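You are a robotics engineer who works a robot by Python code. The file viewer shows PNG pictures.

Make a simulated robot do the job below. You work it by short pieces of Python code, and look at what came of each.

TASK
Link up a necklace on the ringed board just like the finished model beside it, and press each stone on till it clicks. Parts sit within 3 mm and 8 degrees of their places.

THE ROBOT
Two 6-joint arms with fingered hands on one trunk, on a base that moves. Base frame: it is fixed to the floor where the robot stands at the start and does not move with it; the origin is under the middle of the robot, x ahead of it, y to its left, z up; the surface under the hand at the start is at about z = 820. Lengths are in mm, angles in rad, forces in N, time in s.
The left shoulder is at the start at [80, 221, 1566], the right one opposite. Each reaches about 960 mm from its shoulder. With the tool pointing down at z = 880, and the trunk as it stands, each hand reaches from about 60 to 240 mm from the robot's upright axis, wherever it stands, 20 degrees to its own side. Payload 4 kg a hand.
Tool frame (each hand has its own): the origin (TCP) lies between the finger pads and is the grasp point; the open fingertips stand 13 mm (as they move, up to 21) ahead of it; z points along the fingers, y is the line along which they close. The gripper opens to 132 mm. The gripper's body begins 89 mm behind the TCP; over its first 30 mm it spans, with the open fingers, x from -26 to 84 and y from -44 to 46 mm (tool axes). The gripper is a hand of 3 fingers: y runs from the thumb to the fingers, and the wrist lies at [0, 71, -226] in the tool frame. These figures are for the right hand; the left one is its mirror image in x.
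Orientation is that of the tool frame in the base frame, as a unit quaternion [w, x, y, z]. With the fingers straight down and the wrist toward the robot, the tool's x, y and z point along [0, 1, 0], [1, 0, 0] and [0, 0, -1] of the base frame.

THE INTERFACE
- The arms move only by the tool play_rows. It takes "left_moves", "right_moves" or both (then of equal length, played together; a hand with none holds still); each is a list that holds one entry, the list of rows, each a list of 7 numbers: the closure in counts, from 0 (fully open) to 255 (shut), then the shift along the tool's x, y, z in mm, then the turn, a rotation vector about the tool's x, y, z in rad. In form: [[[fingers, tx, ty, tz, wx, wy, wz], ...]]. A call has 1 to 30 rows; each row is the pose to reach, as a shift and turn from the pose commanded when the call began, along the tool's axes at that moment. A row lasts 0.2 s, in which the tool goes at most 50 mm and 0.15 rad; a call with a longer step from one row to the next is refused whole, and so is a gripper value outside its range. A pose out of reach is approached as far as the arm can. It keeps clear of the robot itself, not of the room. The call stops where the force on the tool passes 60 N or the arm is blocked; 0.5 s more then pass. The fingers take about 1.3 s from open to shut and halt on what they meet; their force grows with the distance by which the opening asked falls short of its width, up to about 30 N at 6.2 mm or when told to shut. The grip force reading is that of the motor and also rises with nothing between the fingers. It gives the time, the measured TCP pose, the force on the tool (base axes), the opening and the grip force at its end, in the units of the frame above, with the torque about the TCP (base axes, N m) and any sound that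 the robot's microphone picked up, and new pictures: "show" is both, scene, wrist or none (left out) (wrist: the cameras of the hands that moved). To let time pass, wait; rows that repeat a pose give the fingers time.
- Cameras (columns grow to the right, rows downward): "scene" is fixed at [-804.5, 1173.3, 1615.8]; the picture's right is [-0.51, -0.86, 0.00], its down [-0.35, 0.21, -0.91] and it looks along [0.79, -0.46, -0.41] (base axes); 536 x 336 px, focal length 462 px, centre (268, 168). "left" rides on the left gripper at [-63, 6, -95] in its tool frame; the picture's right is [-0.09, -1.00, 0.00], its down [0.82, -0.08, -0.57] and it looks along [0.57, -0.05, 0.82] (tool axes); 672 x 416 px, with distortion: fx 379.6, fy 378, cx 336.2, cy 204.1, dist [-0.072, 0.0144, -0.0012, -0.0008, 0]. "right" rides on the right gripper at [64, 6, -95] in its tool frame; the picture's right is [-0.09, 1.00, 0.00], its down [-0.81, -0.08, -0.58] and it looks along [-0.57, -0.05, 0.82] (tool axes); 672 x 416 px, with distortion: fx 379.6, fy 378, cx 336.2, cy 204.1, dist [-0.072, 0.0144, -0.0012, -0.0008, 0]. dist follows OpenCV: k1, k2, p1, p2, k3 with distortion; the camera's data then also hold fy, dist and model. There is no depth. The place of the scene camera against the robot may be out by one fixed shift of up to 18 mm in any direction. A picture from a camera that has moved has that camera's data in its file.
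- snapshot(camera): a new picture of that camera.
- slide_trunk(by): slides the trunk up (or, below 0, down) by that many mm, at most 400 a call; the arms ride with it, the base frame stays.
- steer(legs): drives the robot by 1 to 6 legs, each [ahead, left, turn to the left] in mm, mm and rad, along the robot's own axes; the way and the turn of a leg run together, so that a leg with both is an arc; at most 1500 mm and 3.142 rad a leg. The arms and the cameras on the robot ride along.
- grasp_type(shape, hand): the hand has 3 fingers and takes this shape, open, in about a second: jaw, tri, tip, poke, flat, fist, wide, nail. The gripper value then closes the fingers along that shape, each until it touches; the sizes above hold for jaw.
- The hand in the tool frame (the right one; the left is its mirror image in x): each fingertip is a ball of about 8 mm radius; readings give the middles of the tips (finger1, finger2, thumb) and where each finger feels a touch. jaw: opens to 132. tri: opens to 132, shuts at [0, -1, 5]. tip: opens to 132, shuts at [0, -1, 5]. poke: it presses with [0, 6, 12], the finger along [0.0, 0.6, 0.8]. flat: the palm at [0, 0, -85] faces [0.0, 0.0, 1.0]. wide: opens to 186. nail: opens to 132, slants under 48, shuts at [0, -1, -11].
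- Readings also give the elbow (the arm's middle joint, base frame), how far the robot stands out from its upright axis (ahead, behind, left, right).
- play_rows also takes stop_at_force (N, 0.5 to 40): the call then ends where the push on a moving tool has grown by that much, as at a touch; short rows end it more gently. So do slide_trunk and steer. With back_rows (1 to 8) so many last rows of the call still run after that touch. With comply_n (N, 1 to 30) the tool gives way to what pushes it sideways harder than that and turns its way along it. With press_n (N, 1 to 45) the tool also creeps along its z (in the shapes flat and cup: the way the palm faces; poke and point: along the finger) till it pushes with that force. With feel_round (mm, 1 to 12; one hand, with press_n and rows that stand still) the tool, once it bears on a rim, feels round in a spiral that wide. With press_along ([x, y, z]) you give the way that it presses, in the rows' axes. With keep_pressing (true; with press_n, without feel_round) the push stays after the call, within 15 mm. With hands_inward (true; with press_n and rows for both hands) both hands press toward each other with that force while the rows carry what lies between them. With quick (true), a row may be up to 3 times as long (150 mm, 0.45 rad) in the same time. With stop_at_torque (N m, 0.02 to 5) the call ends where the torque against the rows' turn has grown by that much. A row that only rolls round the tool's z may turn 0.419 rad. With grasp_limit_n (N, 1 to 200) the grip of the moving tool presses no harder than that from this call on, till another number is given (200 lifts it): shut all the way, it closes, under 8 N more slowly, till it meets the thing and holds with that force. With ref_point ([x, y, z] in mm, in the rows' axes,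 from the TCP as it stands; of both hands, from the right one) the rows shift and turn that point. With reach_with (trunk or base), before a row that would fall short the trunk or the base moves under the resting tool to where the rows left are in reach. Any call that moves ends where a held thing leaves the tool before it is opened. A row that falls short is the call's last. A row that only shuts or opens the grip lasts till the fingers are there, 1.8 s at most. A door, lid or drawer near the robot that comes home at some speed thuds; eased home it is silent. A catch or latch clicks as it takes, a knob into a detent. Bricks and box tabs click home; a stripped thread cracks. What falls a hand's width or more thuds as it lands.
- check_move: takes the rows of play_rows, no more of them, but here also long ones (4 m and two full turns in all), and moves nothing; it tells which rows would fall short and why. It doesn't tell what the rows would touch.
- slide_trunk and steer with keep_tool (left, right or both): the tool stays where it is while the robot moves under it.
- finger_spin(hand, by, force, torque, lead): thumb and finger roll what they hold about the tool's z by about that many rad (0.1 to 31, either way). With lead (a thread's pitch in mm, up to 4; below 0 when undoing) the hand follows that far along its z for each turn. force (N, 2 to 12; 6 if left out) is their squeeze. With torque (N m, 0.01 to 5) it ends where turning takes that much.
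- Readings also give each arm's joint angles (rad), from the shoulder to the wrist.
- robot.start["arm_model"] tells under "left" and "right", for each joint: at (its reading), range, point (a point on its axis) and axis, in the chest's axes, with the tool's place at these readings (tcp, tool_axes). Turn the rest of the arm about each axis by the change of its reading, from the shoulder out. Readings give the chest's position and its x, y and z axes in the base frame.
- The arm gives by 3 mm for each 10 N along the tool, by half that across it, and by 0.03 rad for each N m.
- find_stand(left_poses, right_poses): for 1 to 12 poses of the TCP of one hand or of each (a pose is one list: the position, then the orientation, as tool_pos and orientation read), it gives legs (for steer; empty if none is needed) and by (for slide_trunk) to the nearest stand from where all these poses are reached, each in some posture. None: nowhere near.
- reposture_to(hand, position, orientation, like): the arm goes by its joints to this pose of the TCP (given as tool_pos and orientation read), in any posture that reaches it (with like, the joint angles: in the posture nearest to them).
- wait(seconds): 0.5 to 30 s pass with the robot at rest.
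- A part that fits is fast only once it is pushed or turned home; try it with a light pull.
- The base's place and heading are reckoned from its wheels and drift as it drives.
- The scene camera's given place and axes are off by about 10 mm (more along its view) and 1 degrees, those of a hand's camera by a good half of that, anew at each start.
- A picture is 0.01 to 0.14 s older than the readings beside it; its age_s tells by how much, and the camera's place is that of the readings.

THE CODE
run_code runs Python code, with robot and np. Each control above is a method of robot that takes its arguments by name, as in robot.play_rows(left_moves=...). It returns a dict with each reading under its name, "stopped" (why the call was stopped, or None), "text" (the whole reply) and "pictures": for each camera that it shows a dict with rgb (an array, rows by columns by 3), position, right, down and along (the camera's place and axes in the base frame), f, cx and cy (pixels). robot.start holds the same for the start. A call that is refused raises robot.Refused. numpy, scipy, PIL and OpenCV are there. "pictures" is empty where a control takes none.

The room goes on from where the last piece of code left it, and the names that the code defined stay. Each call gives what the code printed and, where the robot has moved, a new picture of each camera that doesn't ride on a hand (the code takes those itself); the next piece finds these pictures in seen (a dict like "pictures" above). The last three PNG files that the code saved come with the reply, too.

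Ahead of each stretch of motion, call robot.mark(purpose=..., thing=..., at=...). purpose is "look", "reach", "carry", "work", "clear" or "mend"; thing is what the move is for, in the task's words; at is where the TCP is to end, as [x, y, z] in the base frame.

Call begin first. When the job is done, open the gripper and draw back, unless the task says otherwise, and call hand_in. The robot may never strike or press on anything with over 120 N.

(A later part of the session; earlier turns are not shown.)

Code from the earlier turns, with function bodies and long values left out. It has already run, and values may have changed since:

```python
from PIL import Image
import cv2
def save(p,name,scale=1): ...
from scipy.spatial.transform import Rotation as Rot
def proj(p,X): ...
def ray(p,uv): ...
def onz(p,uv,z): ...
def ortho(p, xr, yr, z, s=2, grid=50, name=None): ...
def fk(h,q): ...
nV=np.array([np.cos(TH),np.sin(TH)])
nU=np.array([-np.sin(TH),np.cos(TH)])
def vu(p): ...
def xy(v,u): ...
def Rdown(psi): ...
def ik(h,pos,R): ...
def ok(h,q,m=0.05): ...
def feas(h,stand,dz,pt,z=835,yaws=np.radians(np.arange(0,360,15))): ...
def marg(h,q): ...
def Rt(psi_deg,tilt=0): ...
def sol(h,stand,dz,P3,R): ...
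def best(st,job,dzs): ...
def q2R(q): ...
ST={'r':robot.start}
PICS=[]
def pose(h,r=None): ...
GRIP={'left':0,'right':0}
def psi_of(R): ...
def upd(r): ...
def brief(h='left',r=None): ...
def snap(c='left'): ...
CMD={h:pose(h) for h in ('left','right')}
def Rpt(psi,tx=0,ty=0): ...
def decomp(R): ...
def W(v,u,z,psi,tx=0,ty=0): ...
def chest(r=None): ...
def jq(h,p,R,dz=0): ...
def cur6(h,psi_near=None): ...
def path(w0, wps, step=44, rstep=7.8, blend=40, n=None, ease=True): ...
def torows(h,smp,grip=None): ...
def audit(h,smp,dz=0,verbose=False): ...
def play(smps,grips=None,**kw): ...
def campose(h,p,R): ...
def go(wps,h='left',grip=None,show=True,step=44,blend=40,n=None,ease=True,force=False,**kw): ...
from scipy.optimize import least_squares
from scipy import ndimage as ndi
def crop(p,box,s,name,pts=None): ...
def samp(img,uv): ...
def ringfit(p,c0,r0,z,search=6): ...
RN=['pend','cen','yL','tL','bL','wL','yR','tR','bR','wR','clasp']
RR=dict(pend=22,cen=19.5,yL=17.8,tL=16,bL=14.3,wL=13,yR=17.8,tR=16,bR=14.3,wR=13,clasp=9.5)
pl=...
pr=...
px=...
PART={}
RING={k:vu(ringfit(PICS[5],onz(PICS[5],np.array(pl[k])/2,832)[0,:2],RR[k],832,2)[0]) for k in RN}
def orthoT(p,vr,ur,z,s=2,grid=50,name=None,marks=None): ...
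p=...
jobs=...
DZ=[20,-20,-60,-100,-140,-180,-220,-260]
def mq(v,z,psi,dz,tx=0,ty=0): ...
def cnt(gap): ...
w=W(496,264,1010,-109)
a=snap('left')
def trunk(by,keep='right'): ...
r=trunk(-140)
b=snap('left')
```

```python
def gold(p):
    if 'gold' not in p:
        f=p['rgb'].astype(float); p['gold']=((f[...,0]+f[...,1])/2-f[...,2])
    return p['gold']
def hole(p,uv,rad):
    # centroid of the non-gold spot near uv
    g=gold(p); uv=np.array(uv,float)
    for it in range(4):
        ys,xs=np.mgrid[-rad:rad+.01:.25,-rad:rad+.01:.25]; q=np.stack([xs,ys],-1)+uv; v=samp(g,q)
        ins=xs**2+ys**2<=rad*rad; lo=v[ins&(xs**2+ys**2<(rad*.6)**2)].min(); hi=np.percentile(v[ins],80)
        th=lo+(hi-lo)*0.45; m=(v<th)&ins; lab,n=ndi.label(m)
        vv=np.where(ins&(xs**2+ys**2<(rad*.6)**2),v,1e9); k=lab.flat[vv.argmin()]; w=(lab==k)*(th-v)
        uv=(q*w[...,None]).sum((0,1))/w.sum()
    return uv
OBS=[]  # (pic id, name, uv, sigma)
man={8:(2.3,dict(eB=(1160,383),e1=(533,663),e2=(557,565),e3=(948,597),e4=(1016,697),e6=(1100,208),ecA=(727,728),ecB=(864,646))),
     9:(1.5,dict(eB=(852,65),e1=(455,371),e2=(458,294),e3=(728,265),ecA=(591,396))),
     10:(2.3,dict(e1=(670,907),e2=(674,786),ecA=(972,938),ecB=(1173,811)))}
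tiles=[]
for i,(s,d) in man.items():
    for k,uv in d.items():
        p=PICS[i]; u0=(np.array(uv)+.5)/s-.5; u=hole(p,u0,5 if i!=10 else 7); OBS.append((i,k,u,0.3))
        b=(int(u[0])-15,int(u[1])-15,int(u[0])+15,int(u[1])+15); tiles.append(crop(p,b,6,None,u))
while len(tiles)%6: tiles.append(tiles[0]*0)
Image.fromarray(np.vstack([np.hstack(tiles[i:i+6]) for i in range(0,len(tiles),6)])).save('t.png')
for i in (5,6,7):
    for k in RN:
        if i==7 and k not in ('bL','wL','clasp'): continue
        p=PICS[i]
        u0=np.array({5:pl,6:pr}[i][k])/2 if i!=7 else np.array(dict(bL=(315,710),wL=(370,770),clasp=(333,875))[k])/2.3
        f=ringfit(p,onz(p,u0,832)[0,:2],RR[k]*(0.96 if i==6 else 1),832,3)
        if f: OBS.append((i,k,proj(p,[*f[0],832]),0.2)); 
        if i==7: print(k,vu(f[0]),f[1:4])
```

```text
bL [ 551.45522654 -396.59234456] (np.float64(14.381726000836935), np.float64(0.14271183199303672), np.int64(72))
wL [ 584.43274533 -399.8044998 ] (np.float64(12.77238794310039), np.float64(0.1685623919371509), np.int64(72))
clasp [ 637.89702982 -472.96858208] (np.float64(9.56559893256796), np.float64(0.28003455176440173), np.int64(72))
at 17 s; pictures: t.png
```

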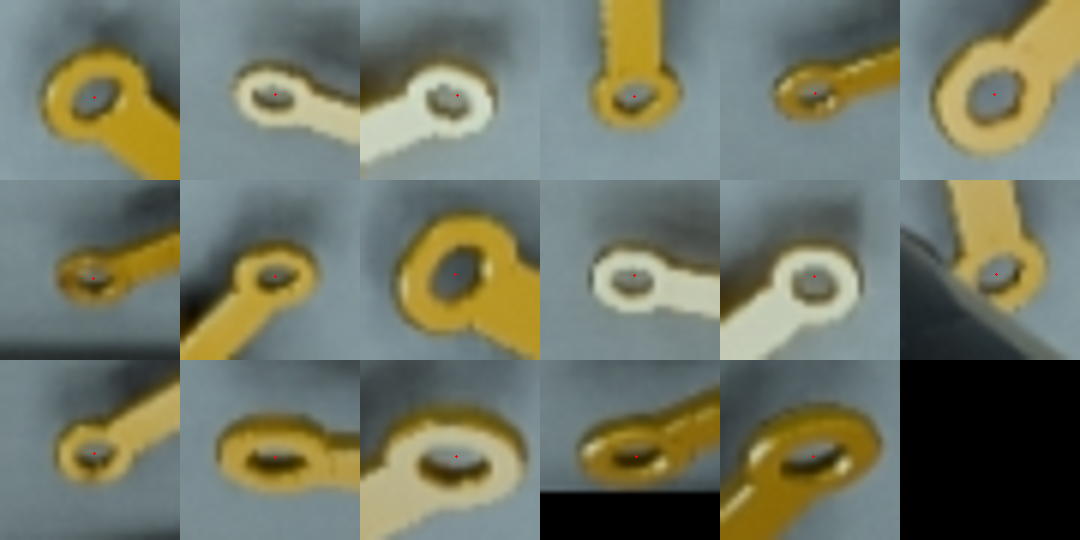

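```python
NOM={'left':(np.array([-63.8,6.1,-95.2]),None),'right':(np.array([63.8,6.1,-95.2]),None)}
for h in NOM:
    Ps=[p for p in PICS if p['cam']==h]
    Rm=Rot.from_matrix([p['tR'].T@np.stack([p['right'],p['down'],p['along']],1) for p in Ps]).mean()
    print(h,np.mean([p['tR'].T@(p['position']-p['tp']) for p in Ps],0).round(2),Rm.as_matrix().T.round(4).tolist())
    NOM[h]=(NOM[h][0],Rm.as_matrix())
def toolobs(p):
    # tool pose of a picture: mean of the reading and of what the camera's data imply
    h=p['cam']; c0,Rc0=NOM[h]; Rc=np.stack([p['right'],p['down'],p['along']],1); R2=Rc@Rc0.T; 
    R=Rot.from_matrix([p['tR'],R2]).mean().as_matrix(); t2=p['position']-R@c0
    return (p['tp']+t2)/2,R
CAL={'left':np.zeros(6),'right':np.zeros(6)}
def camat(h,t,R,cal=None,ref=None):
    cal=CAL[h] if cal is None else cal; c0,Rc0=NOM[h]; ref=ref or PICS[1]
    Rc=R@Rot.from_rotvec(cal[3:]).as_matrix()@Rc0
    c={k:ref[k] for k in ('f','fy','cx','cy','dist')}; c.update(position=t+R@(c0+cal[:3]),right=Rc[:,0],down=Rc[:,1],along=Rc[:,2]); return c
def cam(p,cal=None,d=None):
    t,R=p.get('tool') or p.setdefault('tool',toolobs(p))
    d=p.get('d',np.zeros(6)) if d is None else d
    c=camat(p['cam'],t+d[:3],Rot.from_rotvec(d[3:]).as_matrix()@R,cal,p); c['rgb']=p['rgb']; c['src']=p; return c
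def tri(cs,uvs):
    A=np.zeros((3,3)); b=np.zeros(3)
    for c,uv in zip(cs,uvs):
        d=ray(c,uv)[0]; M=np.eye(3)-np.outer(d,d); A+=M; b+=M@c['position']
    return np.linalg.solve(A+1e-9*np.eye(3),b)
LM={}
def BA(extra=None,verbose=True,sp=0.6,sr=0.002):
    ids=sorted({o[0] for o in OBS}); names=sorted({o[1] for o in OBS if o[1] in RN or sum(1 for q in OBS if q[1]==o[1])>1})
    obs=[o for o in OBS if o[1] in names]
    X0=[]
    for n in names:
        oo=[o for o in obs if o[1]==n]
        X0.append(LM[n] if n in LM else tri([cam(PICS[o[0]]) for o in oo],[o[2] for o in oo]))
    x0=np.r_[CAL['left'],CAL['right'],np.ravel([PICS[i].get('d',np.zeros(6)) for i in ids]),np.ravel(X0)]
    by={i:[o for o in obs if o[0]==i] for i in ids}
    def un(x): return {'left':x[:6],'right':x[6:12]},x[12:12+6*len(ids)].reshape(-1,6),dict(zip(names,x[12+6*len(ids):].reshape(-1,3)))
    def f(x,rep=False):
        cal,D,X=un(x); r=[x[:12]/np.array([3.5]*3+[0.007]*3+[3.5]*3+[0.007]*3),(D/np.array([sp]*3+[sr]*3)).ravel()]
        for i,d in zip(ids,D):
            if not by[i]: continue
            c=cam(PICS[i],cal[PICS[i]['cam']],d); e=proj(c,[X[o[1]] for o in by[i]])-np.array([o[2] for o in by[i]])
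            if rep: print(i,PICS[i]['cam'],'rms px %.2f'%np.sqrt((e**2).mean()),d[:3].round(2),d[3:].round(4))
            r.append((e/np.array([o[3] for o in by[i]])[:,None]).ravel())
        zr=np.array([X[n][2] for n in RN if n in X]); r.append((zr-zr.mean())/0.03)
        ze=np.array([X[n][2] for n in names if n[0]=='e']); r.append((ze-ze.mean())/0.3)
        if extra: r.append(extra(cal,X))
        return np.concatenate(r)
    s=least_squares(f,x0,x_scale='jac',loss='soft_l1',f_scale=2)
    cal,D,X=un(s.x); CAL.update({k:v.copy() for k,v in cal.items()}); LM.update(X)
    for i,d in zip(ids,D): PICS[i]['d']=d.copy()
    C=np.linalg.inv(s.jac.T@s.jac); sd=np.sqrt(np.diag(C))
    if verbose: f(s.x,True)
    print('cal left',cal['left'][:3].round(2),cal['left'][3:].round(4),'sd',sd[:6].round(4)); print('cal right',cal['right'][:3].round(2),cal['right'][3:].round(4),'sd',sd[6:12].round(3))
    if verbose:
        for j,n in enumerate(names): print(n,vu(X[n]).round(1),X[n][2].round(1),sd[12+6*len(ids)+3*j:][:3].round(1))
OBS=[(i,k,u,0.7 if k[0]=='e' else s) for i,k,u,s in OBS]
BA()
c=cam(PICS[10]); t,R=PICS[10]['tool']; pts=[]
for tip in PICS[10]['tips']:
    X=t+R@tip; d=X-c['position']; d/=np.linalg.norm(d); e1=np.cross(d,[0,0,1]); e1/=np.linalg.norm(e1); e2=np.cross(d,e1)
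    pts+=[proj(c,X+8*(np.cos(a)*e1+np.sin(a)*e2)) for a in np.linspace(0,6.28,40)]
_=crop(PICS[10],(180,80,520,280),4,'c1.png',pts)
```

```text
left [-64.06   5.83 -95.29] [[-0.0925, -0.9957, 0.0006], [0.8143, -0.076, -0.5755], [0.5731, -0.0528, 0.8178]]
right [ 62.97   6.29 -95.36] [[-0.0931, 0.9957, -0.0014], [-0.814, -0.0769, -0.5757], [-0.5733, -0.0524, 0.8177]]
5 left rms px 0.02 [ 0.13  0.08 -0.05] [ 0.     -0.0001  0.0008]
6 right rms px 0.03 [-0.06 -0.04  0.14] [-0.0002 -0.0003  0.0006]
7 left rms px 0.05 [-0.08 -0.03 -0.08] [ 0.     -0.0005 -0.0013]
8 left rms px 0.17 [0.13 0.11 0.05] [ 0.0003 -0.0001  0.0001]
9 left rms px 0.21 [ 0.   -0.09  0.02] [-0.0003 -0.0001 -0.0001]
10 left rms px 0.09 [-0.13 -0.02 -0.07] [0.0002 0.0002 0.    ]
cal left [ 1.94 -1.33  5.78] [0.001  0.0101 0.0053] sd [2.2947e+00 2.2305e+00 3.6926e+00 3.0000e-03 2.6000e-03 4.4000e-03]
cal right [-1.35  2.67 -5.69] [-0.0016  0.0019 -0.0087] sd [2.940e+00 2.787e+00 3.800e+00 3.000e-03 3.000e-03 4.000e-03]
bL [ 544.2 -376.6] 842.4 [2.5 2.4 3.6]
bR [ 545.5 -525.4] 842.4 [2.6 2.5 3.6]
cen [ 476.  -451.9] 842.4 [2.4 2.3 3.6]
clasp [ 625.  -449.9] 842.4 [2.7 2.6 3.6]
e1 [655.4 193.1] 839.1 [3.2 2.6 4. ]
e2 [600.6 212. ] 839.1 [2.8 2.4 4. ]
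e3 [618.5 357.3] 839.1 [2.8 2.9 4. ]
eB [524.3 414.7] 839.1 [2.6 2.8 4. ]
ecA [697.8 271.1] 839.1 [3.2 3.  4. ]
ecB [644.7 326.6] 839.1 [2.9 3.  4. ]
pend [ 432.1 -452.4] 842.4 [2.3 2.2 3.6]
tL [ 512.  -387.1] 842.4 [2.4 2.3 3.6]
tR [ 513.3 -515.7] 842.4 [2.5 2.4 3.6]
wL [ 574.8 -380.3] 842.4 [2.5 2.5 3.6]
wR [ 576.1 -520.9] 842.4 [2.6 2.5 3.6]
yL [ 486.2 -413.4] 842.4 [2.4 2.3 3.6]
yR [ 486.9 -490.1] 842.4 [2.4 2.3 3.6]
at 17 s; pictures: c1.png
```

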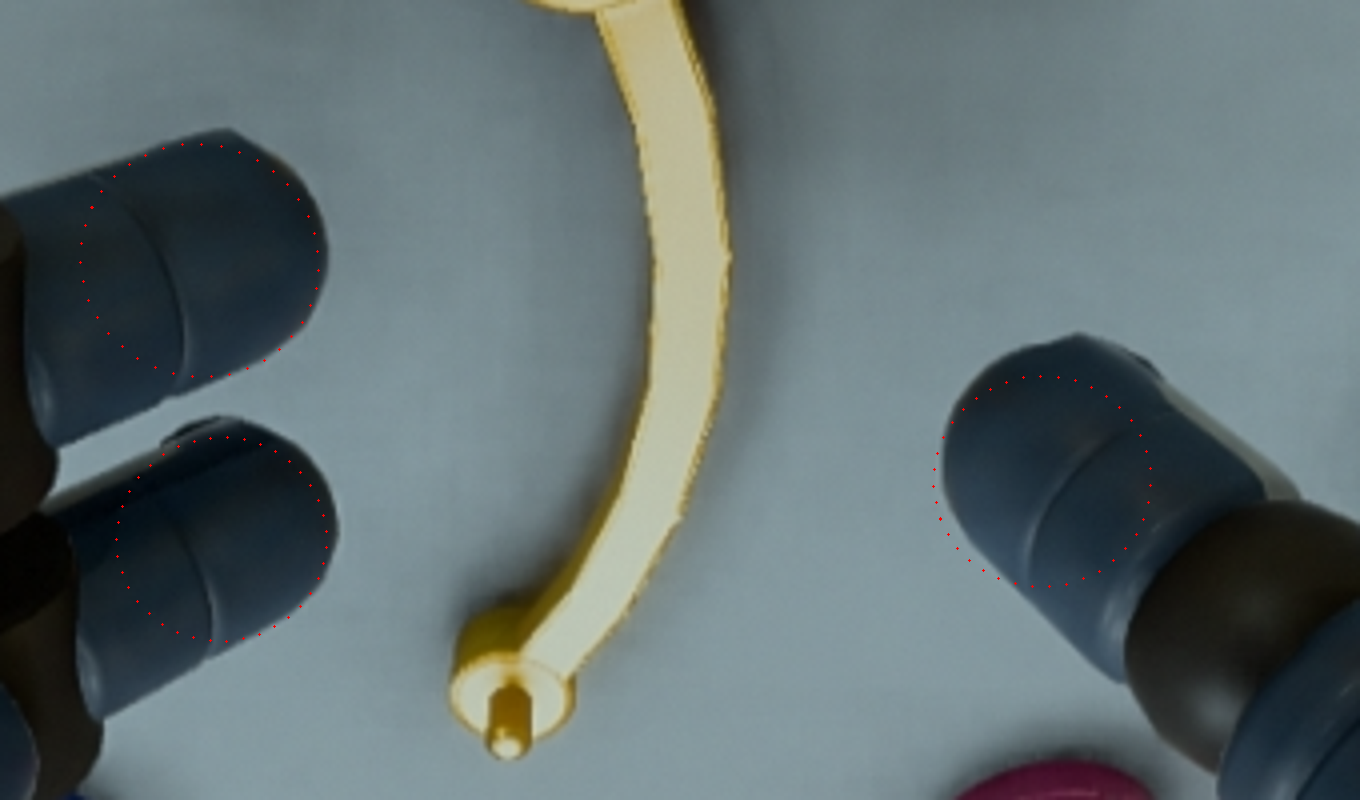

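```python
def tipedge(p,tip,angs,rad=8):
    c=cam(p); t,R=p['tool']; d6=p.get('d',np.zeros(6)); X=t+d6[:3]+Rot.from_rotvec(d6[3:]).as_matrix()@R@tip
    d=X-c['position']; d/=np.linalg.norm(d); e1=c['right']-d*(d@c['right']); e1/=np.linalg.norm(e1); e2=np.cross(d,e1)
    g=p['rgb'].astype(float).mean(2); out=[]
    for a in np.radians(angs):
        rs=np.arange(rad-2.5,rad+2.5,0.05); q=proj(c,X+rs[:,None]*(np.cos(a)*e1+np.sin(a)*e2)); v=ndi.gaussian_filter1d(samp(g,q),3)
        k=np.argmax(np.gradient(v)); out.append(q[k])
    return np.array(out)
TIPS=[]; ims=[]
for i,tips,angs in [(8,np.array([[-12,73.9,4.6],[12,73.9,4.6],[0,-75.2,4.3]]),[np.arange(-50,41,10),np.arange(-50,41,10),np.arange(160,251,10)]),
                    (10,np.array([[-12,30.4,4.8],[12,30.4,4.8],[0,-31.6,4.0]]),[np.arange(-40,61,10),np.arange(-40,61,10),np.arange(160,231,10)])]:
    pts=[]
    for tip,an in zip(tips,angs):
        e=tipedge(PICS[i],tip,an); TIPS.append((tip,e)); pts+=list(e)
    ims.append(crop(PICS[i],(0,80,672,280),2.3,None,pts))
Image.fromarray(np.vstack(ims)).save('t.png')
def tipres(cal):
    c=camat('left',np.zeros(3),np.eye(3),cal); r=[]
    for tip,e in TIPS:
        d=ray(c,e); w=tip-c['position']; r.append(np.linalg.norm(w-d*(d@w)[:,None],axis=1)-8.2)
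    return r
print([x.round(1).tolist() for x in tipres(CAL['left'])])
def extra1(cal,X): return np.concatenate(tipres(cal['left']))/1.5
BA(extra1)
print([x.round(1).tolist() for x in tipres(CAL['left'])])
```

```text
[[-0.5, -0.6, -0.7, -0.8, -0.9, -1.1, -1.2, -1.2, -1.1, -1.0], [-0.4, -0.5, -0.6, -0.8, -0.9, -1.1, -1.2, -1.2, -1.1, -0.7], [-1.5, 2.2, -2.2, -2.2, -2.7, -2.6, -2.4, -2.1, -1.5, -0.9], [1.0, 0.9, 1.0, 0.9, 0.9, 0.7, 0.5, 0.5, 0.2, 0.0, -0.0], [1.1, 1.1, 1.1, 1.0, 1.1, 0.7, 0.6, 0.5, 0.2, 0.1, -0.1], [-1.2, -1.2, -1.2, -1.1, -0.9, -0.6, -0.3, -0.0]]
5 left rms px 0.02 [ 0.16  0.23 -0.05] [ 0.0003 -0.      0.0009]
6 right rms px 0.03 [-0.03 -0.07  0.1 ] [-0.0001 -0.0003  0.0005]
7 left rms px 0.05 [-0.13 -0.16 -0.05] [-0.0001 -0.0006 -0.0016]
8 left rms px 0.17 [ 0.17 -0.05  0.03] [-0.     -0.0002 -0.0001]
9 left rms px 0.21 [ 0.   -0.04  0.02] [-0.0002 -0.0001 -0.0001]
10 left rms px 0.09 [-0.17  0.08 -0.05] [0.0003 0.0001 0.0002]
cal left [ 3.63 -0.6   7.93] [0.0014 0.0099 0.0052] sd [0.6126 0.5103 0.5436 0.0029 0.0025 0.0038]
cal right [ 0.16  2.26 -4.12] [-0.0011  0.0025 -0.0083] sd [2.47  1.997 1.877 0.003 0.003 0.004]
bL [ 544.9 -378.2] 840.4 [1.1 0.9 1.1]
bR [ 546.1 -526.8] 840.4 [1.5 1.2 1.1]
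cen [ 476.6 -453.4] 840.4 [1.1 0.9 1.1]
clasp [ 625.6 -451.4] 840.4 [1.6 1.2 1.1]
e1 [656.8 192.2] 836.9 [2.3 1.2 1.8]
e2 [602. 211.] 836.9 [1.9 1.  1.8]
e3 [619.9 356.3] 836.9 [1.5 1.8 1.8]
eB [525.7 413.7] 836.9 [1.1 1.6 1.8]
ecA [699.2 270.1] 836.9 [2.3 1.9 1.8]
ecB [646.2 325.6] 836.9 [1.7 1.9 1.8]
pend [ 432.8 -453.9] 840.4 [1.  0.9 1.1]
tL [ 512.7 -388.7] 840.4 [1.1 0.8 1.1]
tR [ 513.9 -517.1] 840.4 [1.4 1.2 1.1]
wL [ 575.5 -381.9] 840.4 [1.3 0.9 1.1]
wR [ 576.7 -522.3] 840.4 [1.6 1.2 1.1]
yL [ 486.9 -414.9] 840.4 [1.1 0.8 1.1]
yR [ 487.6 -491.5] 840.4 [1.3 1.1 1.1]
[[-0.4, -0.4, -0.3, -0.3, -0.3, -0.3, -0.4, -0.3, -0.2, -0.2], [-0.1, -0.0, -0.1, -0.2, -0.2, -0.4, -0.5, -0.5, -0.5, -0.2], [0.5, 4.2, -0.2, -0.1, -0.7, -0.7, -0.7, -0.6, -0.3, -0.1], [0.4, 0.4, 0.5, 0.5, 0.6, 0.5, 0.4, 0.5, 0.2, 0.1, 0.1], [0.9, 0.8, 0.8, 0.7, 0.8, 0.4, 0.3, 0.2, -0.1, -0.2, -0.3], [0.1, 0.2, 0.1, 0.2, 0.4, 0.6, 0.7, 0.8]]
at 17 s; pictures: t.png
```

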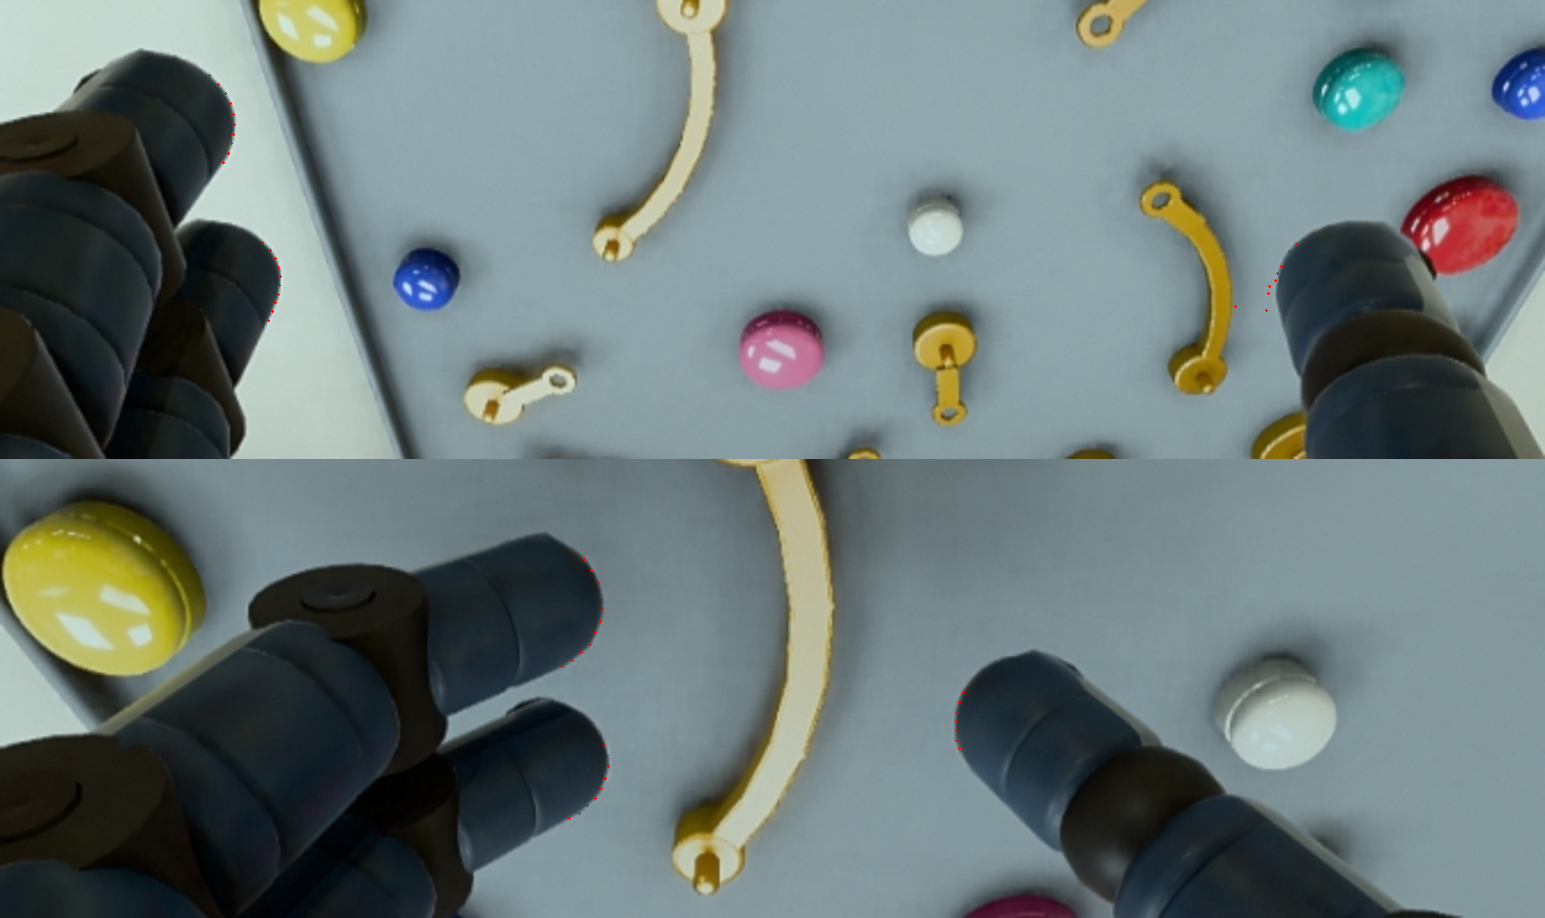

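```python
TIPS=[]
for i,tips,angs in [(8,np.array([[-12,73.9,4.6],[12,73.9,4.6],[0,-75.2,4.3]]),[np.arange(-50,41,10),np.arange(-50,41,10),np.arange(180,251,10)]),
                    (10,np.array([[-12,30.2,4.8],[12,30.2,4.8],[0,-31.6,4.0]]),[np.arange(-40,61,10),np.arange(-40,61,10),np.arange(160,231,10)])]:
    for tip,an in zip(tips,angs): TIPS.append((tip,tipedge(PICS[i],tip,an)))
def extra1(cal,X):
    r=np.concatenate(tipres(cal['left'])); return np.r_[(r-r.mean())/1.5,(r.mean()-0.3)/0.4]
BA(extra1,verbose=False)
print([x.round(1).tolist() for x in tipres(CAL['left'])]); print(LM['cen'],LM['e1'])
_=crop(PICS[10],(270,0,390,110),9,'c1.png'); _=crop(PICS[10],(260,190,370,290),9,'c2.png'); _=crop(PICS[10],(220,320,400,416),8,'c3.png')
```

```text
cal left [ 4.57 -0.79  8.87] [0.0008 0.0097 0.0075] sd [0.725  0.5177 0.7776 0.0029 0.0025 0.0039]
cal right [ 0.97  2.5  -3.26] [-0.0009  0.0024 -0.0068] sd [2.509 2.01  1.912 0.003 0.003 0.004]
[[-0.3, -0.2, -0.0, 0.1, 0.2, 0.3, 0.3, 0.3, 0.5, 0.5], [0.3, 0.3, 0.3, 0.3, 0.3, 0.2, 0.0, -0.0, 0.0, 0.3], [-0.3, -0.3, -0.3, -0.2, -0.0, 0.1, 0.1, 0.3], [0.2, 0.3, 0.4, 0.5, 0.6, 0.6, 0.6, 0.6, 0.5, 0.3, 0.4], [0.6, 0.7, 0.7, 0.6, 0.7, 0.4, 0.3, 0.2, -0.1, -0.2, -0.3], [0.5, 0.6, 0.5, 0.5, 0.7, 0.8, 0.9, 1.0]]
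[657.60761476 -34.59265058 839.53471709] [374.74274393 573.15150458 835.93340232]
at 17 s; pictures: c1.png, c2.png, c3.png
```

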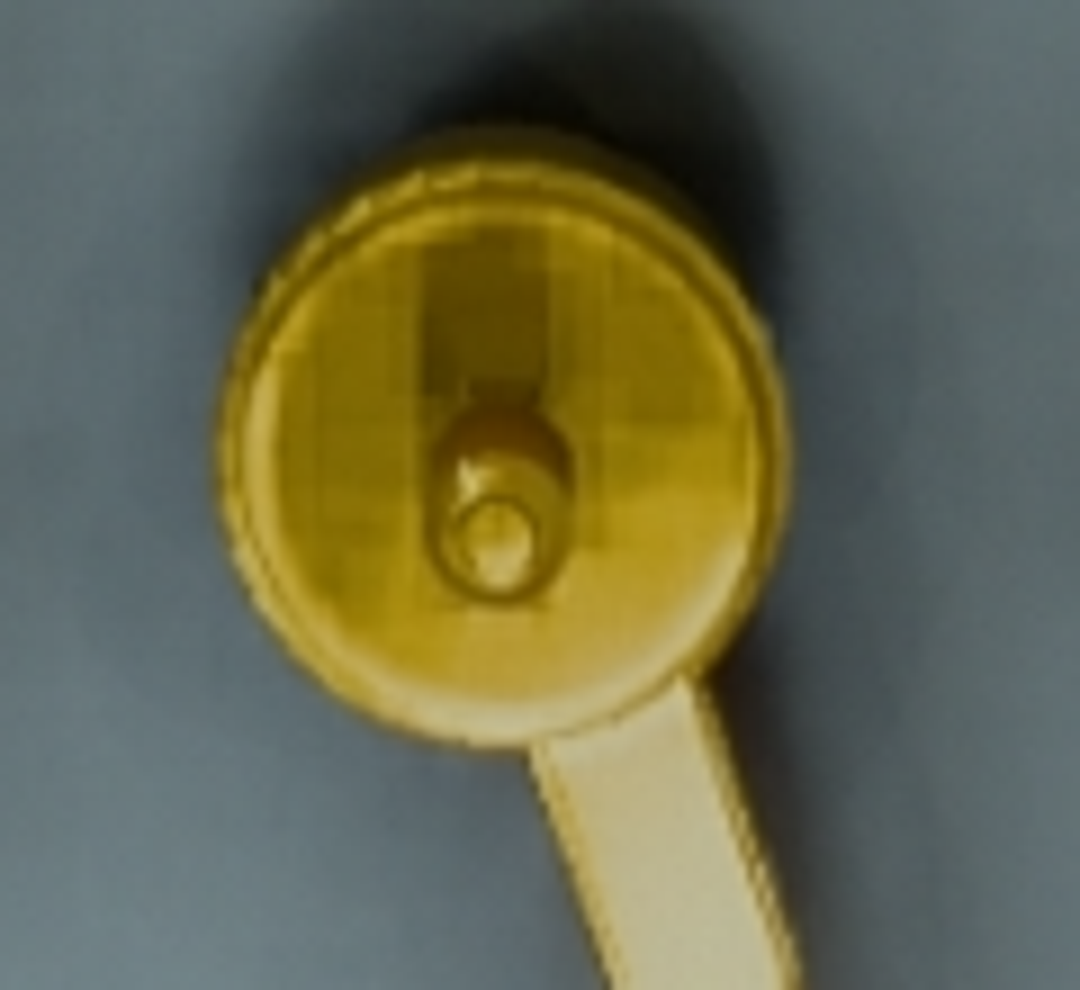

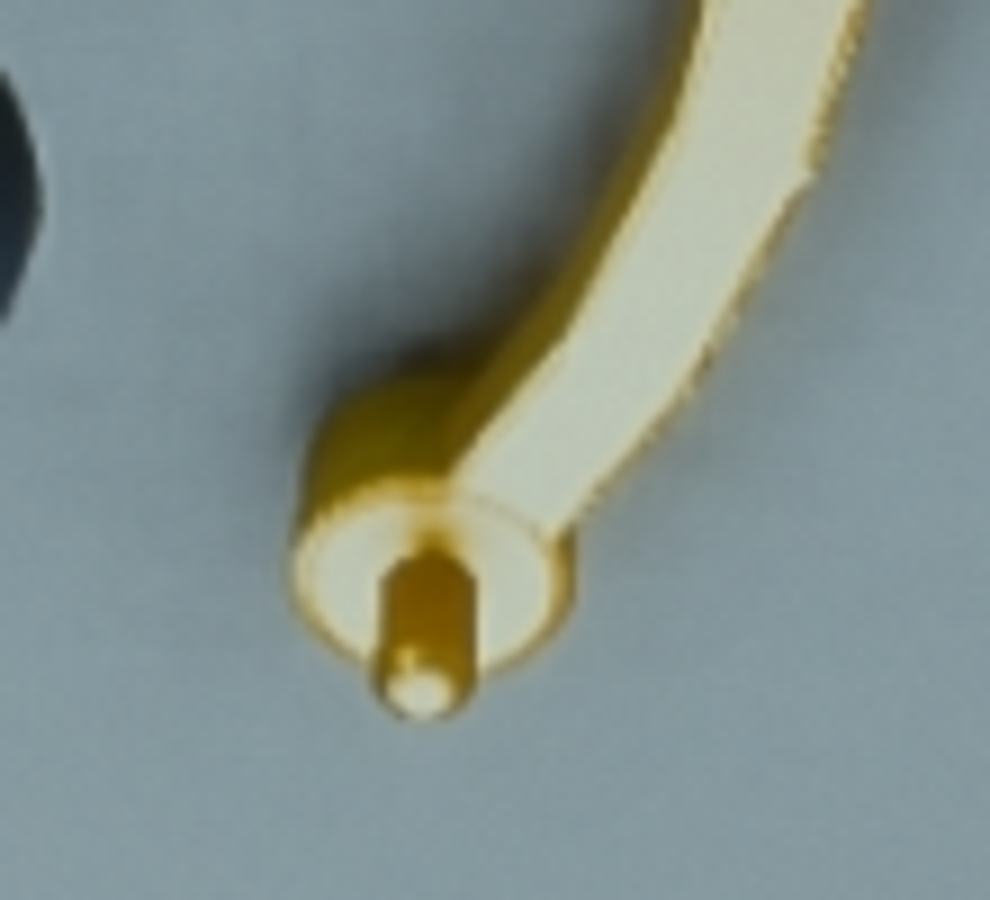

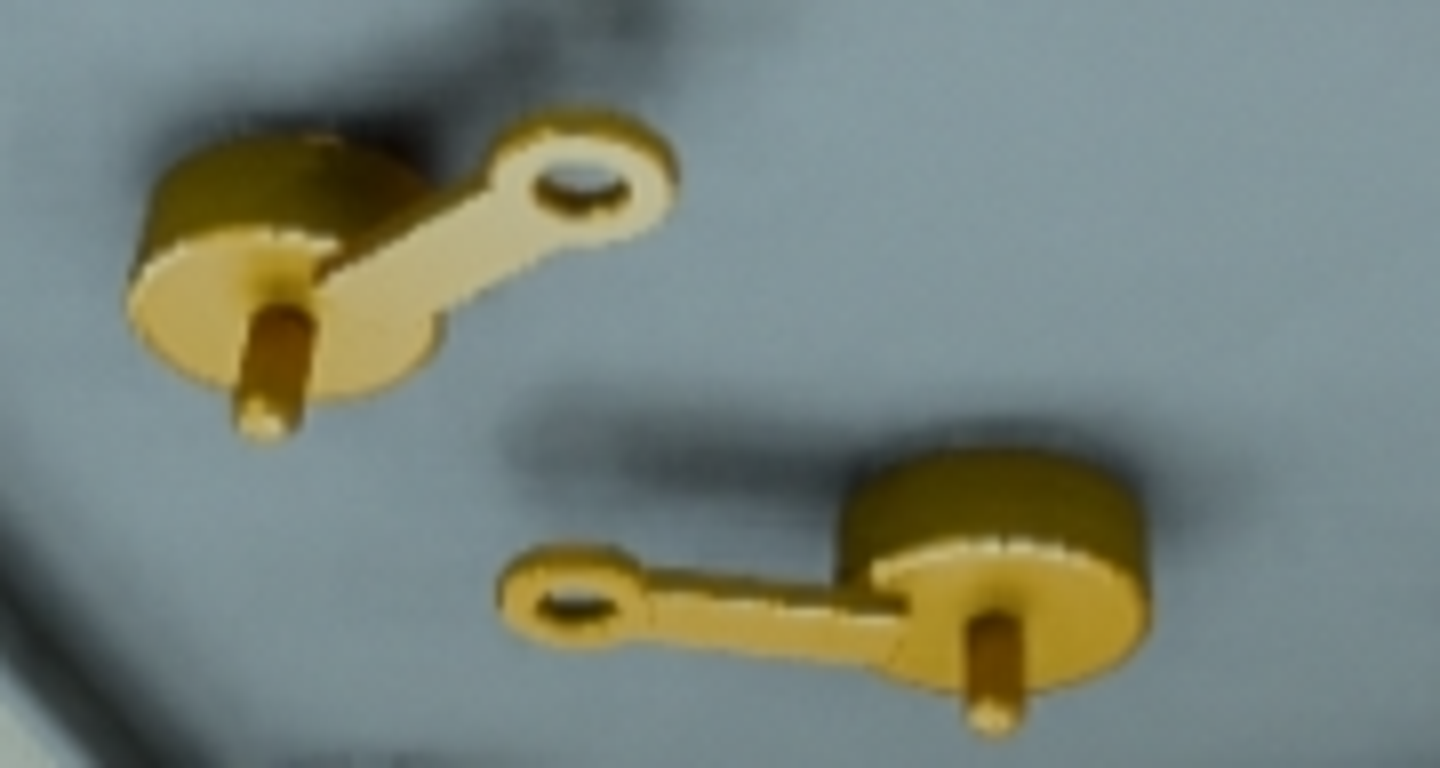

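```python
def cp(box,s,xy_): return (np.array(xy_,float)+.5)/s-.5+np.array(box[:2])
def zat(c,uv,XY):
    d=ray(c,uv)[0]; h=d[:2]; t=(np.asarray(XY[:2])-c['position'][:2])@h/(h@h); return c['position'][2]+t*d[2]
c=cam(PICS[10]); b3=(220,320)
zt=835.0
for nm,topn,botn,L,Rr_,tip in [('l1',(995,538),(995,448),(840,610),(1153,615),(993,718)),('l2',(290,226),(300,133),(126,305),(446,322),(264,420))]:
    A=onz(c,cp(b3,8,topn),zt)[0]; l=onz(c,cp(b3,8,L),zt)[0]; r_=onz(c,cp(b3,8,Rr_),zt)[0]; ce=(l+r_)/2
    print(nm,'thick',zt-zat(c,cp(b3,8,botn),A),'diam',np.linalg.norm(l-r_),'post h',zat(c,cp(b3,8,tip),ce)-zt,vu(ce))
e=onz(c,cp(b3,8,[(530,187),(632,187),(487,183),(682,183),(582,130)]),837); print('hole',np.linalg.norm(e[0]-e[1]),'outer',np.linalg.norm(e[2]-e[3]),'thk',837-zat(c,cp(b3,8,(585,105)),e[4]))
b1=(270,0); b2=(260,190)
D=onz(c,cp(b1,9,[(215,460),(793,455),(503,160),(500,750)]),zt); print('disc',np.linalg.norm(D[0]-D[1]),np.linalg.norm(D[2]-D[3]),vu(D[2:].mean(0)),vu(D[:2].mean(0)))
Dc=D[2:].mean(0); print('post h',zat(c,cp(b1,9,(495,545)),Dc)-zt)
q=onz(c,cp(b1,9,[(425,520),(572,500),(450,545),(542,545)]),zt+7); print('post d',np.linalg.norm(q[0]-q[1]),np.linalg.norm(q[2]-q[3]))
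E=onz(c,cp(b2,9,[(290,575),(576,575),(432,474)]),zt); Ec=E[:2].mean(0); print('small',np.linalg.norm(E[0]-E[1]),vu(Ec),'thick',zt-zat(c,cp(b2,9,(440,372)),E[2]),'post h',zat(c,cp(b2,9,(422,692)),Ec)-zt)
q=onz(c,cp(b2,9,[(378,640),(478,640)]),zt+5); print('post d',np.linalg.norm(q[0]-q[1]))
print('L',np.linalg.norm(Ec-Dc),np.linalg.norm(LM['wL']-LM['clasp']))
q=onz(c,cp(b2,9,[(567,340),(690,385)]),zt); print('bar w',np.linalg.norm(q[0]-q[1]),'thk',zt-zat(c,cp(b2,9,(556,290)),q[0]))
_=orthoT(c,(440,560),(220,300),zt,8,10,'o.png')
print(vu(PICS[10]['tool'][0]))
```

```text
l1 thick 7.517731404833285 diam 24.96979072894915 post h 8.476495398959969 [669.32322917 222.68063144]
l2 thick 7.440735840943603 diam 22.631768322306954 post h 8.233038705841977 [615.09688467 183.95549815]
hole 6.785677467341071 outer 12.954535624561395 thk 1.934775874250704
disc 19.660260096451125 19.591584056496135 [464.63536027 266.26961862] [464.31216873 266.44555284]
post h 9.961946181248777
post d 4.797474483597157 2.986337390314194
small 13.773212146352511 [543.96219189 236.67596613] thick 7.519022306987154 post h 7.9200090684383895
post d 4.689557088690857
L 84.66717476379887 85.68638396500329
bar w 6.22134574613747 thk 3.6442045959478264
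[495.10430319 261.96821826]
at 17 s; pictures: o.png
```

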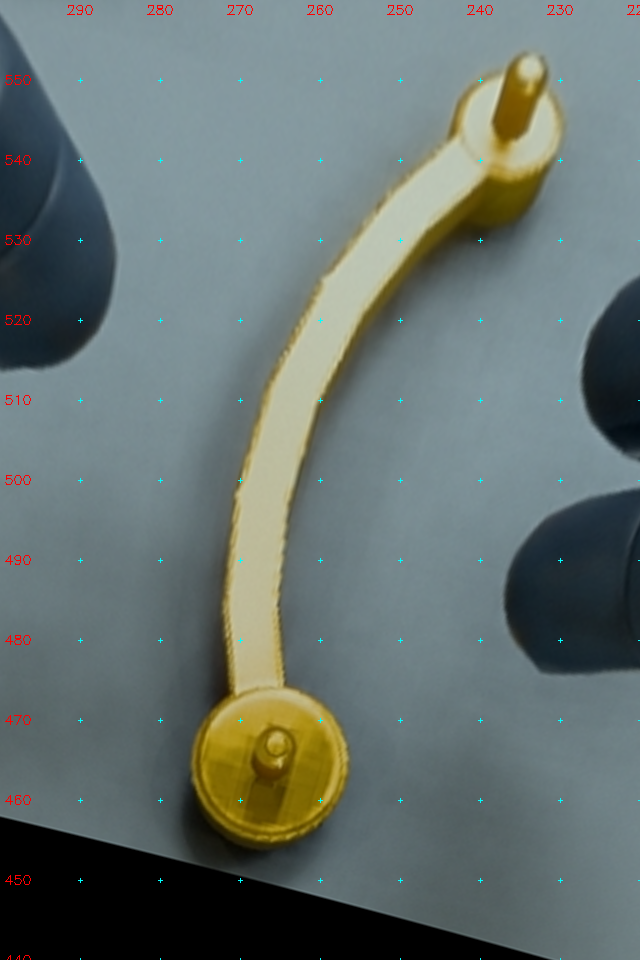

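```python
def toolp(p):
    t,R=p.get('tool') or p.setdefault('tool',toolobs(p)); d=p.get('d',np.zeros(6)); return t+d[:3],Rot.from_rotvec(d[3:]).as_matrix()@R
def bias(p):
    t,R=toolp(p); return t-p['cmd'][0], np.array(decomp(R))-np.array(decomp(p['cmd'][1]))
for i in (5,7,8,9,10): print(i,[x.round(2) for x in bias(PICS[i])])
print(mq((601,-397),853,-135,0),mq((601,-397),890,-135,0))
w=W(497,267.3,845.5,-101.5); w[:3]-=[0.3,-1.8,-0.5]
robot.mark(purpose='reach',thing='band with the clasp post',at=[*w[:2].round(),840])
go(w,grip=cnt(22),n=4); print(ST['r']['left_fingertips'])
a=snap('left'); save(a,'left.png',2.3)
```

```text
5 [array([-0.09, -1.48, -0.96]), array([ 0.15,  0.4 , -0.09])]
7 [array([-0.95, -2.08, -0.45]), array([-0.26,  0.1 , -0.03])]
8 [array([-0.68, -2.34, -0.18]), array([ 0.16,  0.25, -0.12])]
9 [array([ 0.57, -2.18, -1.28]), array([ 0.38,  0.34, -0.05])]
10 [array([ 0.46, -2.05, -0.47]), array([-0.22,  0.23, -0.05])]
(np.float64(0.2843044025582869), np.float64(-1.4340611872312146)) (np.float64(0.3048808155661846), np.float64(-1.5106944325026357))
left t=18.3 pos [203.  525.9 846. ] vu [496.3 267.3] psi -101.9 zax [-0.005  0.003 -1.   ] F [0.3, -0.7, -0.6] gap 22.1 gf 0.0 stopped None
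   err to cmd [-0.2 -2.2  0. ]
[[-12.6, 17.1, 4.5], [11.5, 18.2, 4.5], [-0.4, -19.2, 3.3]]
at 18 s; pictures: scene, left.png
```

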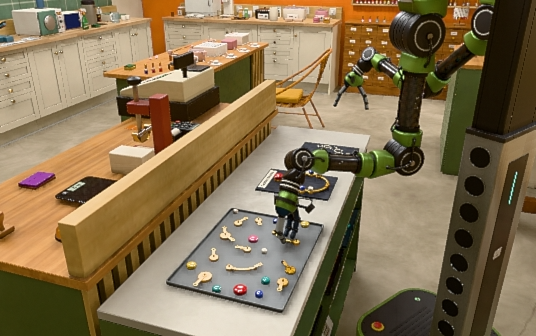

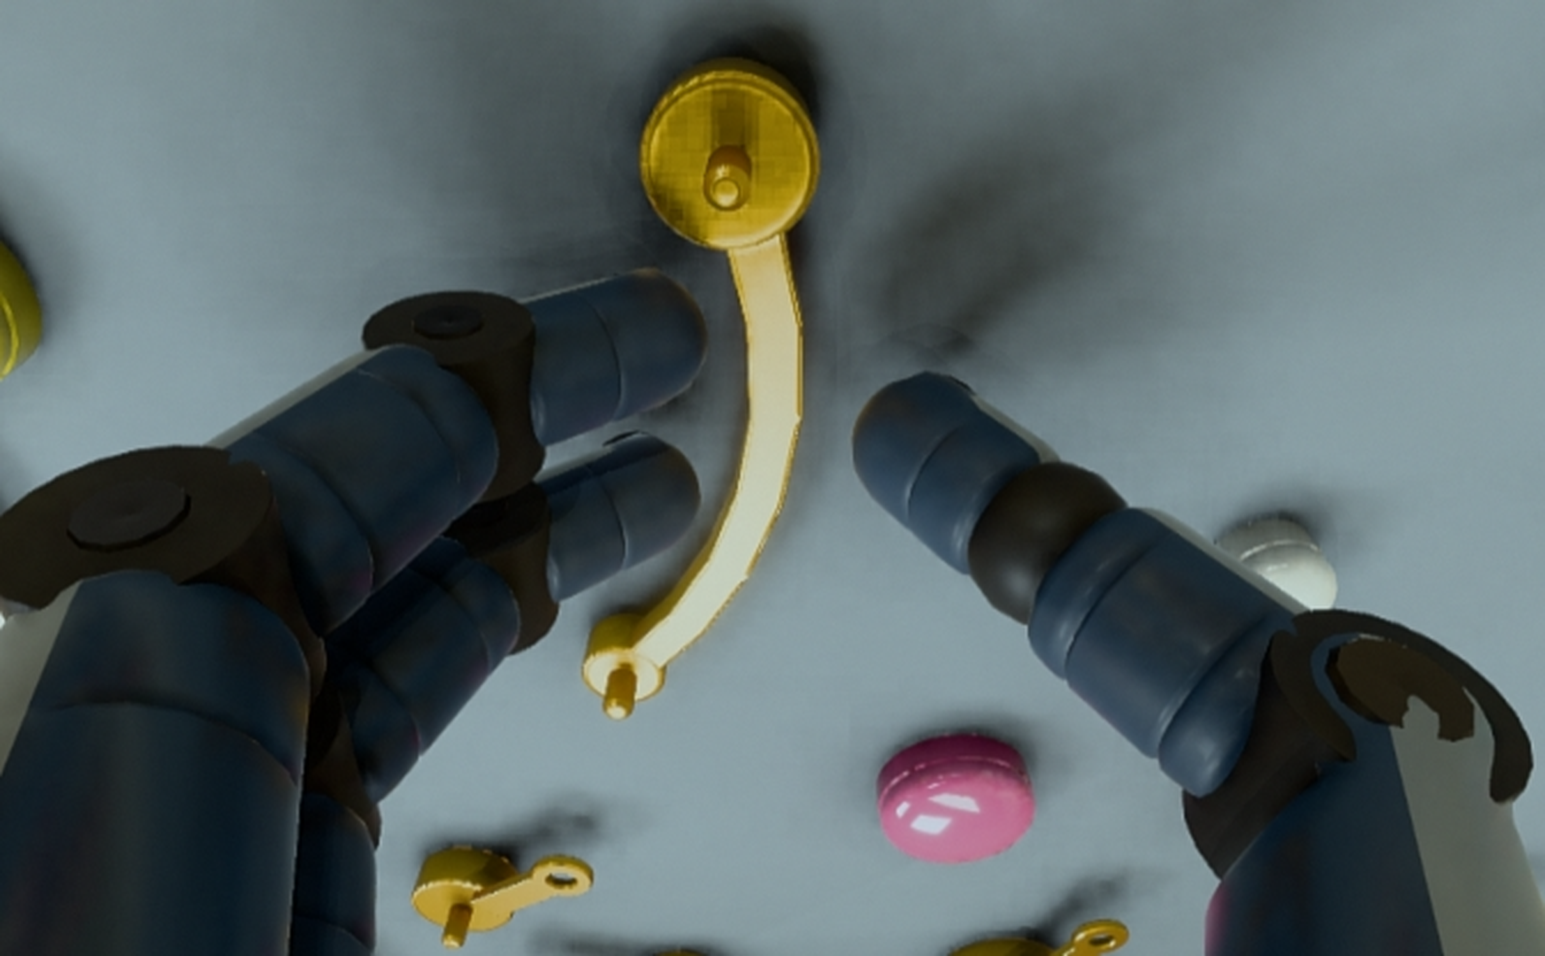

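```python
def still(n=2,grip=None,h='left',**kw):
    g=GRIP[h] if grip is None else grip
    r=upd(robot.play_rows(**{h+'_moves':[[[float(g),0,0,0,0,0,0]]*n]},**kw)); GRIP[h]=g; return r
w=cur6('left'); w0=w.copy(); w[2]-=11
r=go(w,n=9,ease=False,stop_at_force=2.0); print(r['text'])
```

```text
left t=20.3 pos [202.5 527.6 839.9] vu [497.  268.9] psi -101.9 zax [-0.005  0.003 -1.   ] F [0.0, -0.1, 1.0] gap 22.1 gf 0.0 stopped stopped in row 8 (left hand): the force on the tool changed by as much as was asked; the commanded pose now lies on the row's line, as far along as the tool got
   >> left_touch: [-, -, [1.7, -21.5, 14.5]]
   err to cmd [-0.7 -0.5  4.9]
clock: 20.3
left_tool_pos: [202.5, 527.6, 839.9]
left_orientation: [-0.002, 0.969, 0.248, -0.002]
left_force: [0.0, -0.1, 1.0]
left_moment: [0.0, 0.0, 0.03]
left_finger_gap: 22.1
left_grasp_force: 0.0
left_shape: jaw
left_fingertips: [[-12.3, 18.7, 4.4], [11.7, 18.4, 5.2], [-0.3, -20.1, 4.7]]
left_touch: [-, -, [1.7, -21.5, 14.5]]
left_joint angles: [1.152, -0.117, 0.0, 1.847, -0.503, -1.234, -2.313]
left_elbow: [140.7, 132.4, 1050.5]
right_tool_pos: [819.3, -220.2, 991.1]
right_orientation: [-0.053, 0.901, -0.413, -0.12]
right_force: [0.4, 0.4, 0.0]
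right_moment: [0.0, 0.0, -0.02]
right_finger_gap: 132.0
right_grasp_force: 0.1
right_shape: jaw
right_fingertips: [[11.6, 74.0, 5.8], [-12.0, 74.1, 4.9], [0.2, -75.0, 3.8]]
right_joint angles: [0.162, 0.654, 0.0, 1.197, 0.621, -1.445, 2.553]
right_elbow: [459.0, -304.1, 1152.1]
left joints allow a turn about the tool's z of: [0.524, -1.222]
trunk travel left (down, up): [-678.0, 162.0]
robot x, y, heading: [96.7, -88.9, 0.142]
stands out: [776.0, 290.0, 659.0, 377.0]
chest position: [97.5, -89.1, 1425.4]
chest axes: [[0.9903, 0.1389, -0.0023], [-0.1389, 0.9903, -0.0005], [0.0022, 0.0008, 1.0]]
stopped in row 8 (left hand): the force on the tool changed by as much as was asked; the commanded pose now lies on the row's line, as far along as the tool got
at 20 s; pictures: scene
```

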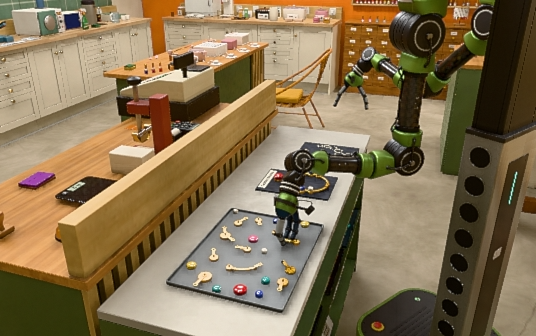

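```python
CMD['left']=(np.array([*w0[:2],840.3]),Rpt(*w0[3:]))
a0=snap('left')
r=still(1,255,grasp_limit_n=12); print(r['text'][:700])
a=snap('left'); save(a,'left.png',2.3)
```

```text
clock: 21.3
left_tool_pos: [204.0, 526.4, 840.5]
left_orientation: [-0.003, 0.969, 0.248, -0.002]
left_force: [-0.5, 1.1, 1.9]
left_mean force: [-0.24, 0.48, 1.34]
left_moment: [-0.03, 0.0, -0.02]
left_finger_gap: 3.0
left_grasp_force: 9.6
left_shape: jaw
left_fingertips: [[-11.7, 11.4, 6.2], [12.2, 9.9, 6.5], [0.2, -12.2, 4.5]]
left_touch: [[-13.2, 3.6, 6.2], [12.7, 4.6, 9.1], [0.4, -8.5, 10.6]]
left_joint angles: [1.15, -0.117, 0.0, 1.847, -0.504, -1.234, -2.311]
left_elbow: [140.7, 132.4, 1050.5]
right_tool_pos: [819.2, -220.6, 991.1]
right_orientation: [-0.053, 0.901, -0.413, -0.119]
right_force: [-0.1, -0.1, -0.3]
right_mean force: [-0.06, 0.1, -0.22]
right_moment: [0.01, 0.04, -0.01]
r
at 21 s; pictures: scene, left.png
```

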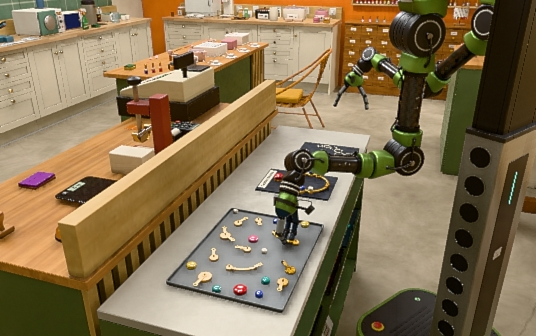

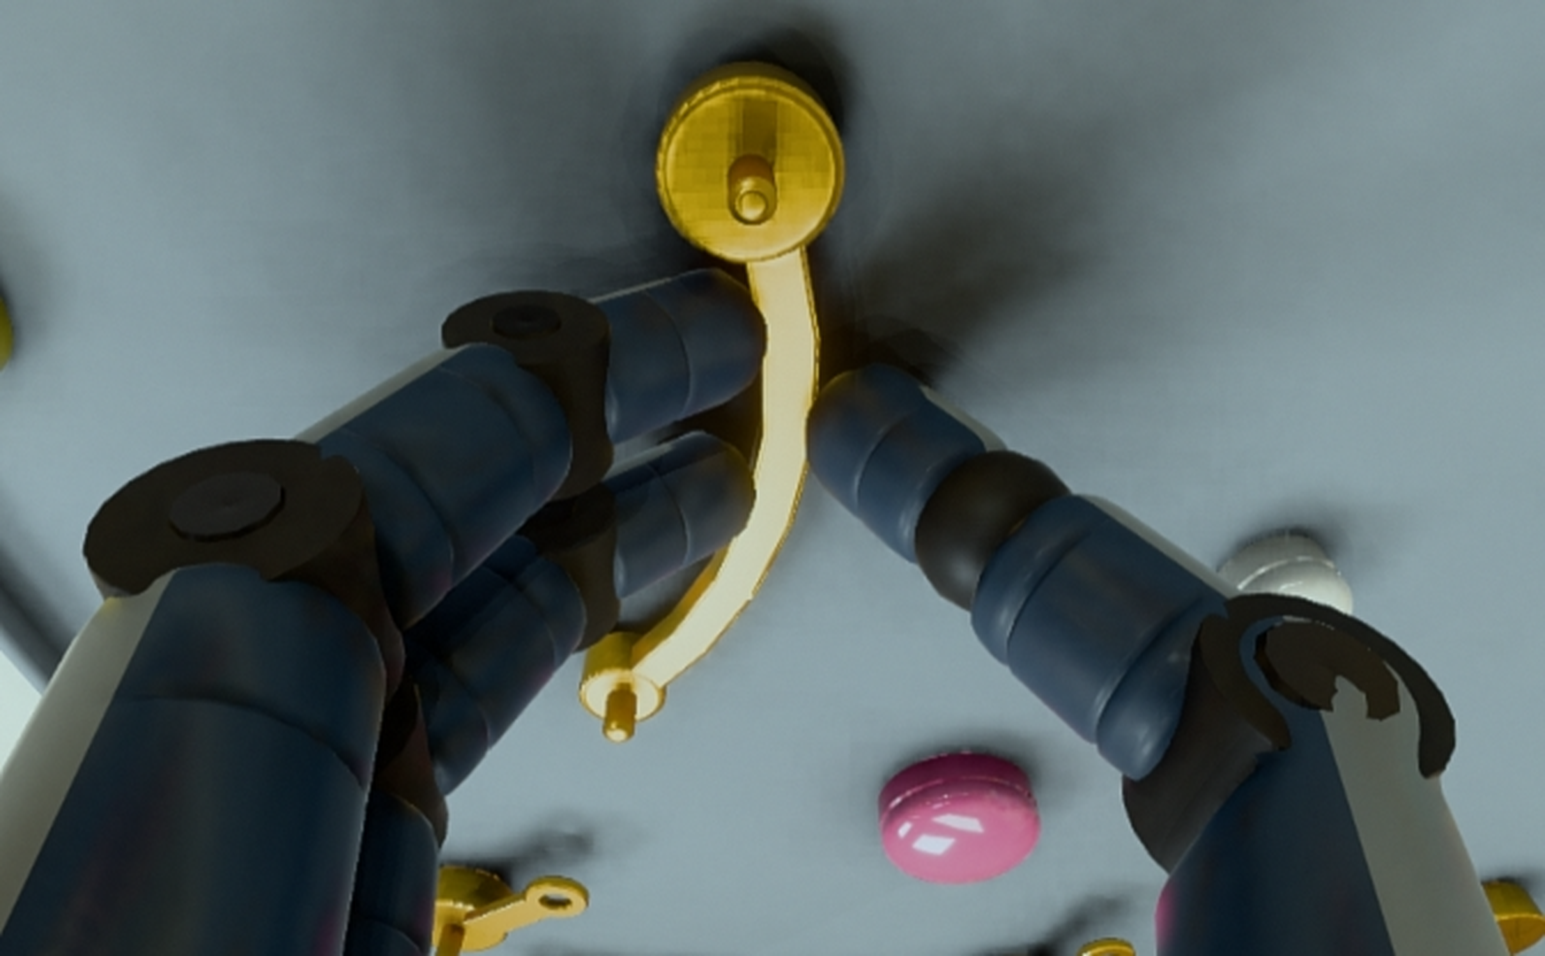

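```python
robot.mark(purpose='carry',thing='band with the clasp post',at=[*xy(601,-397).round(),853])
w=cur6('left'); w[2]=868
r=go(w,n=3); print(r['left_fingertips'],r['left_touch'])
b=snap('left')
Image.fromarray(np.hstack([crop(a,(230,10,400,340),3.5,None),crop(b,(230,10,400,340),3.5,None)])).save('c1.png')
```

```text
left t=22.4 pos [202.7 525.  866.6] vu [495.5 266.8] psi -101.3 zax [ 0.001 -0.004 -1.   ] F [-0.1, -0.4, -0.7] gap 0.1 gf 12.2 stopped None
   >> left_touch: [[-11.3, 0.3, 7.5], [12.0, 1.3, 8.4], [1.2, -4.2, 10.7]]
   err to cmd [-0.5 -3.1 -1.4]
[[-12.2, 4.8, 3.5], [11.3, 5.7, 3.8], [0.2, -6.4, 2.6]] [[-11.3, 0.3, 7.5], [12.0, 1.3, 8.4], [1.2, -4.2, 10.7]]
at 22 s; pictures: scene, c1.png
```

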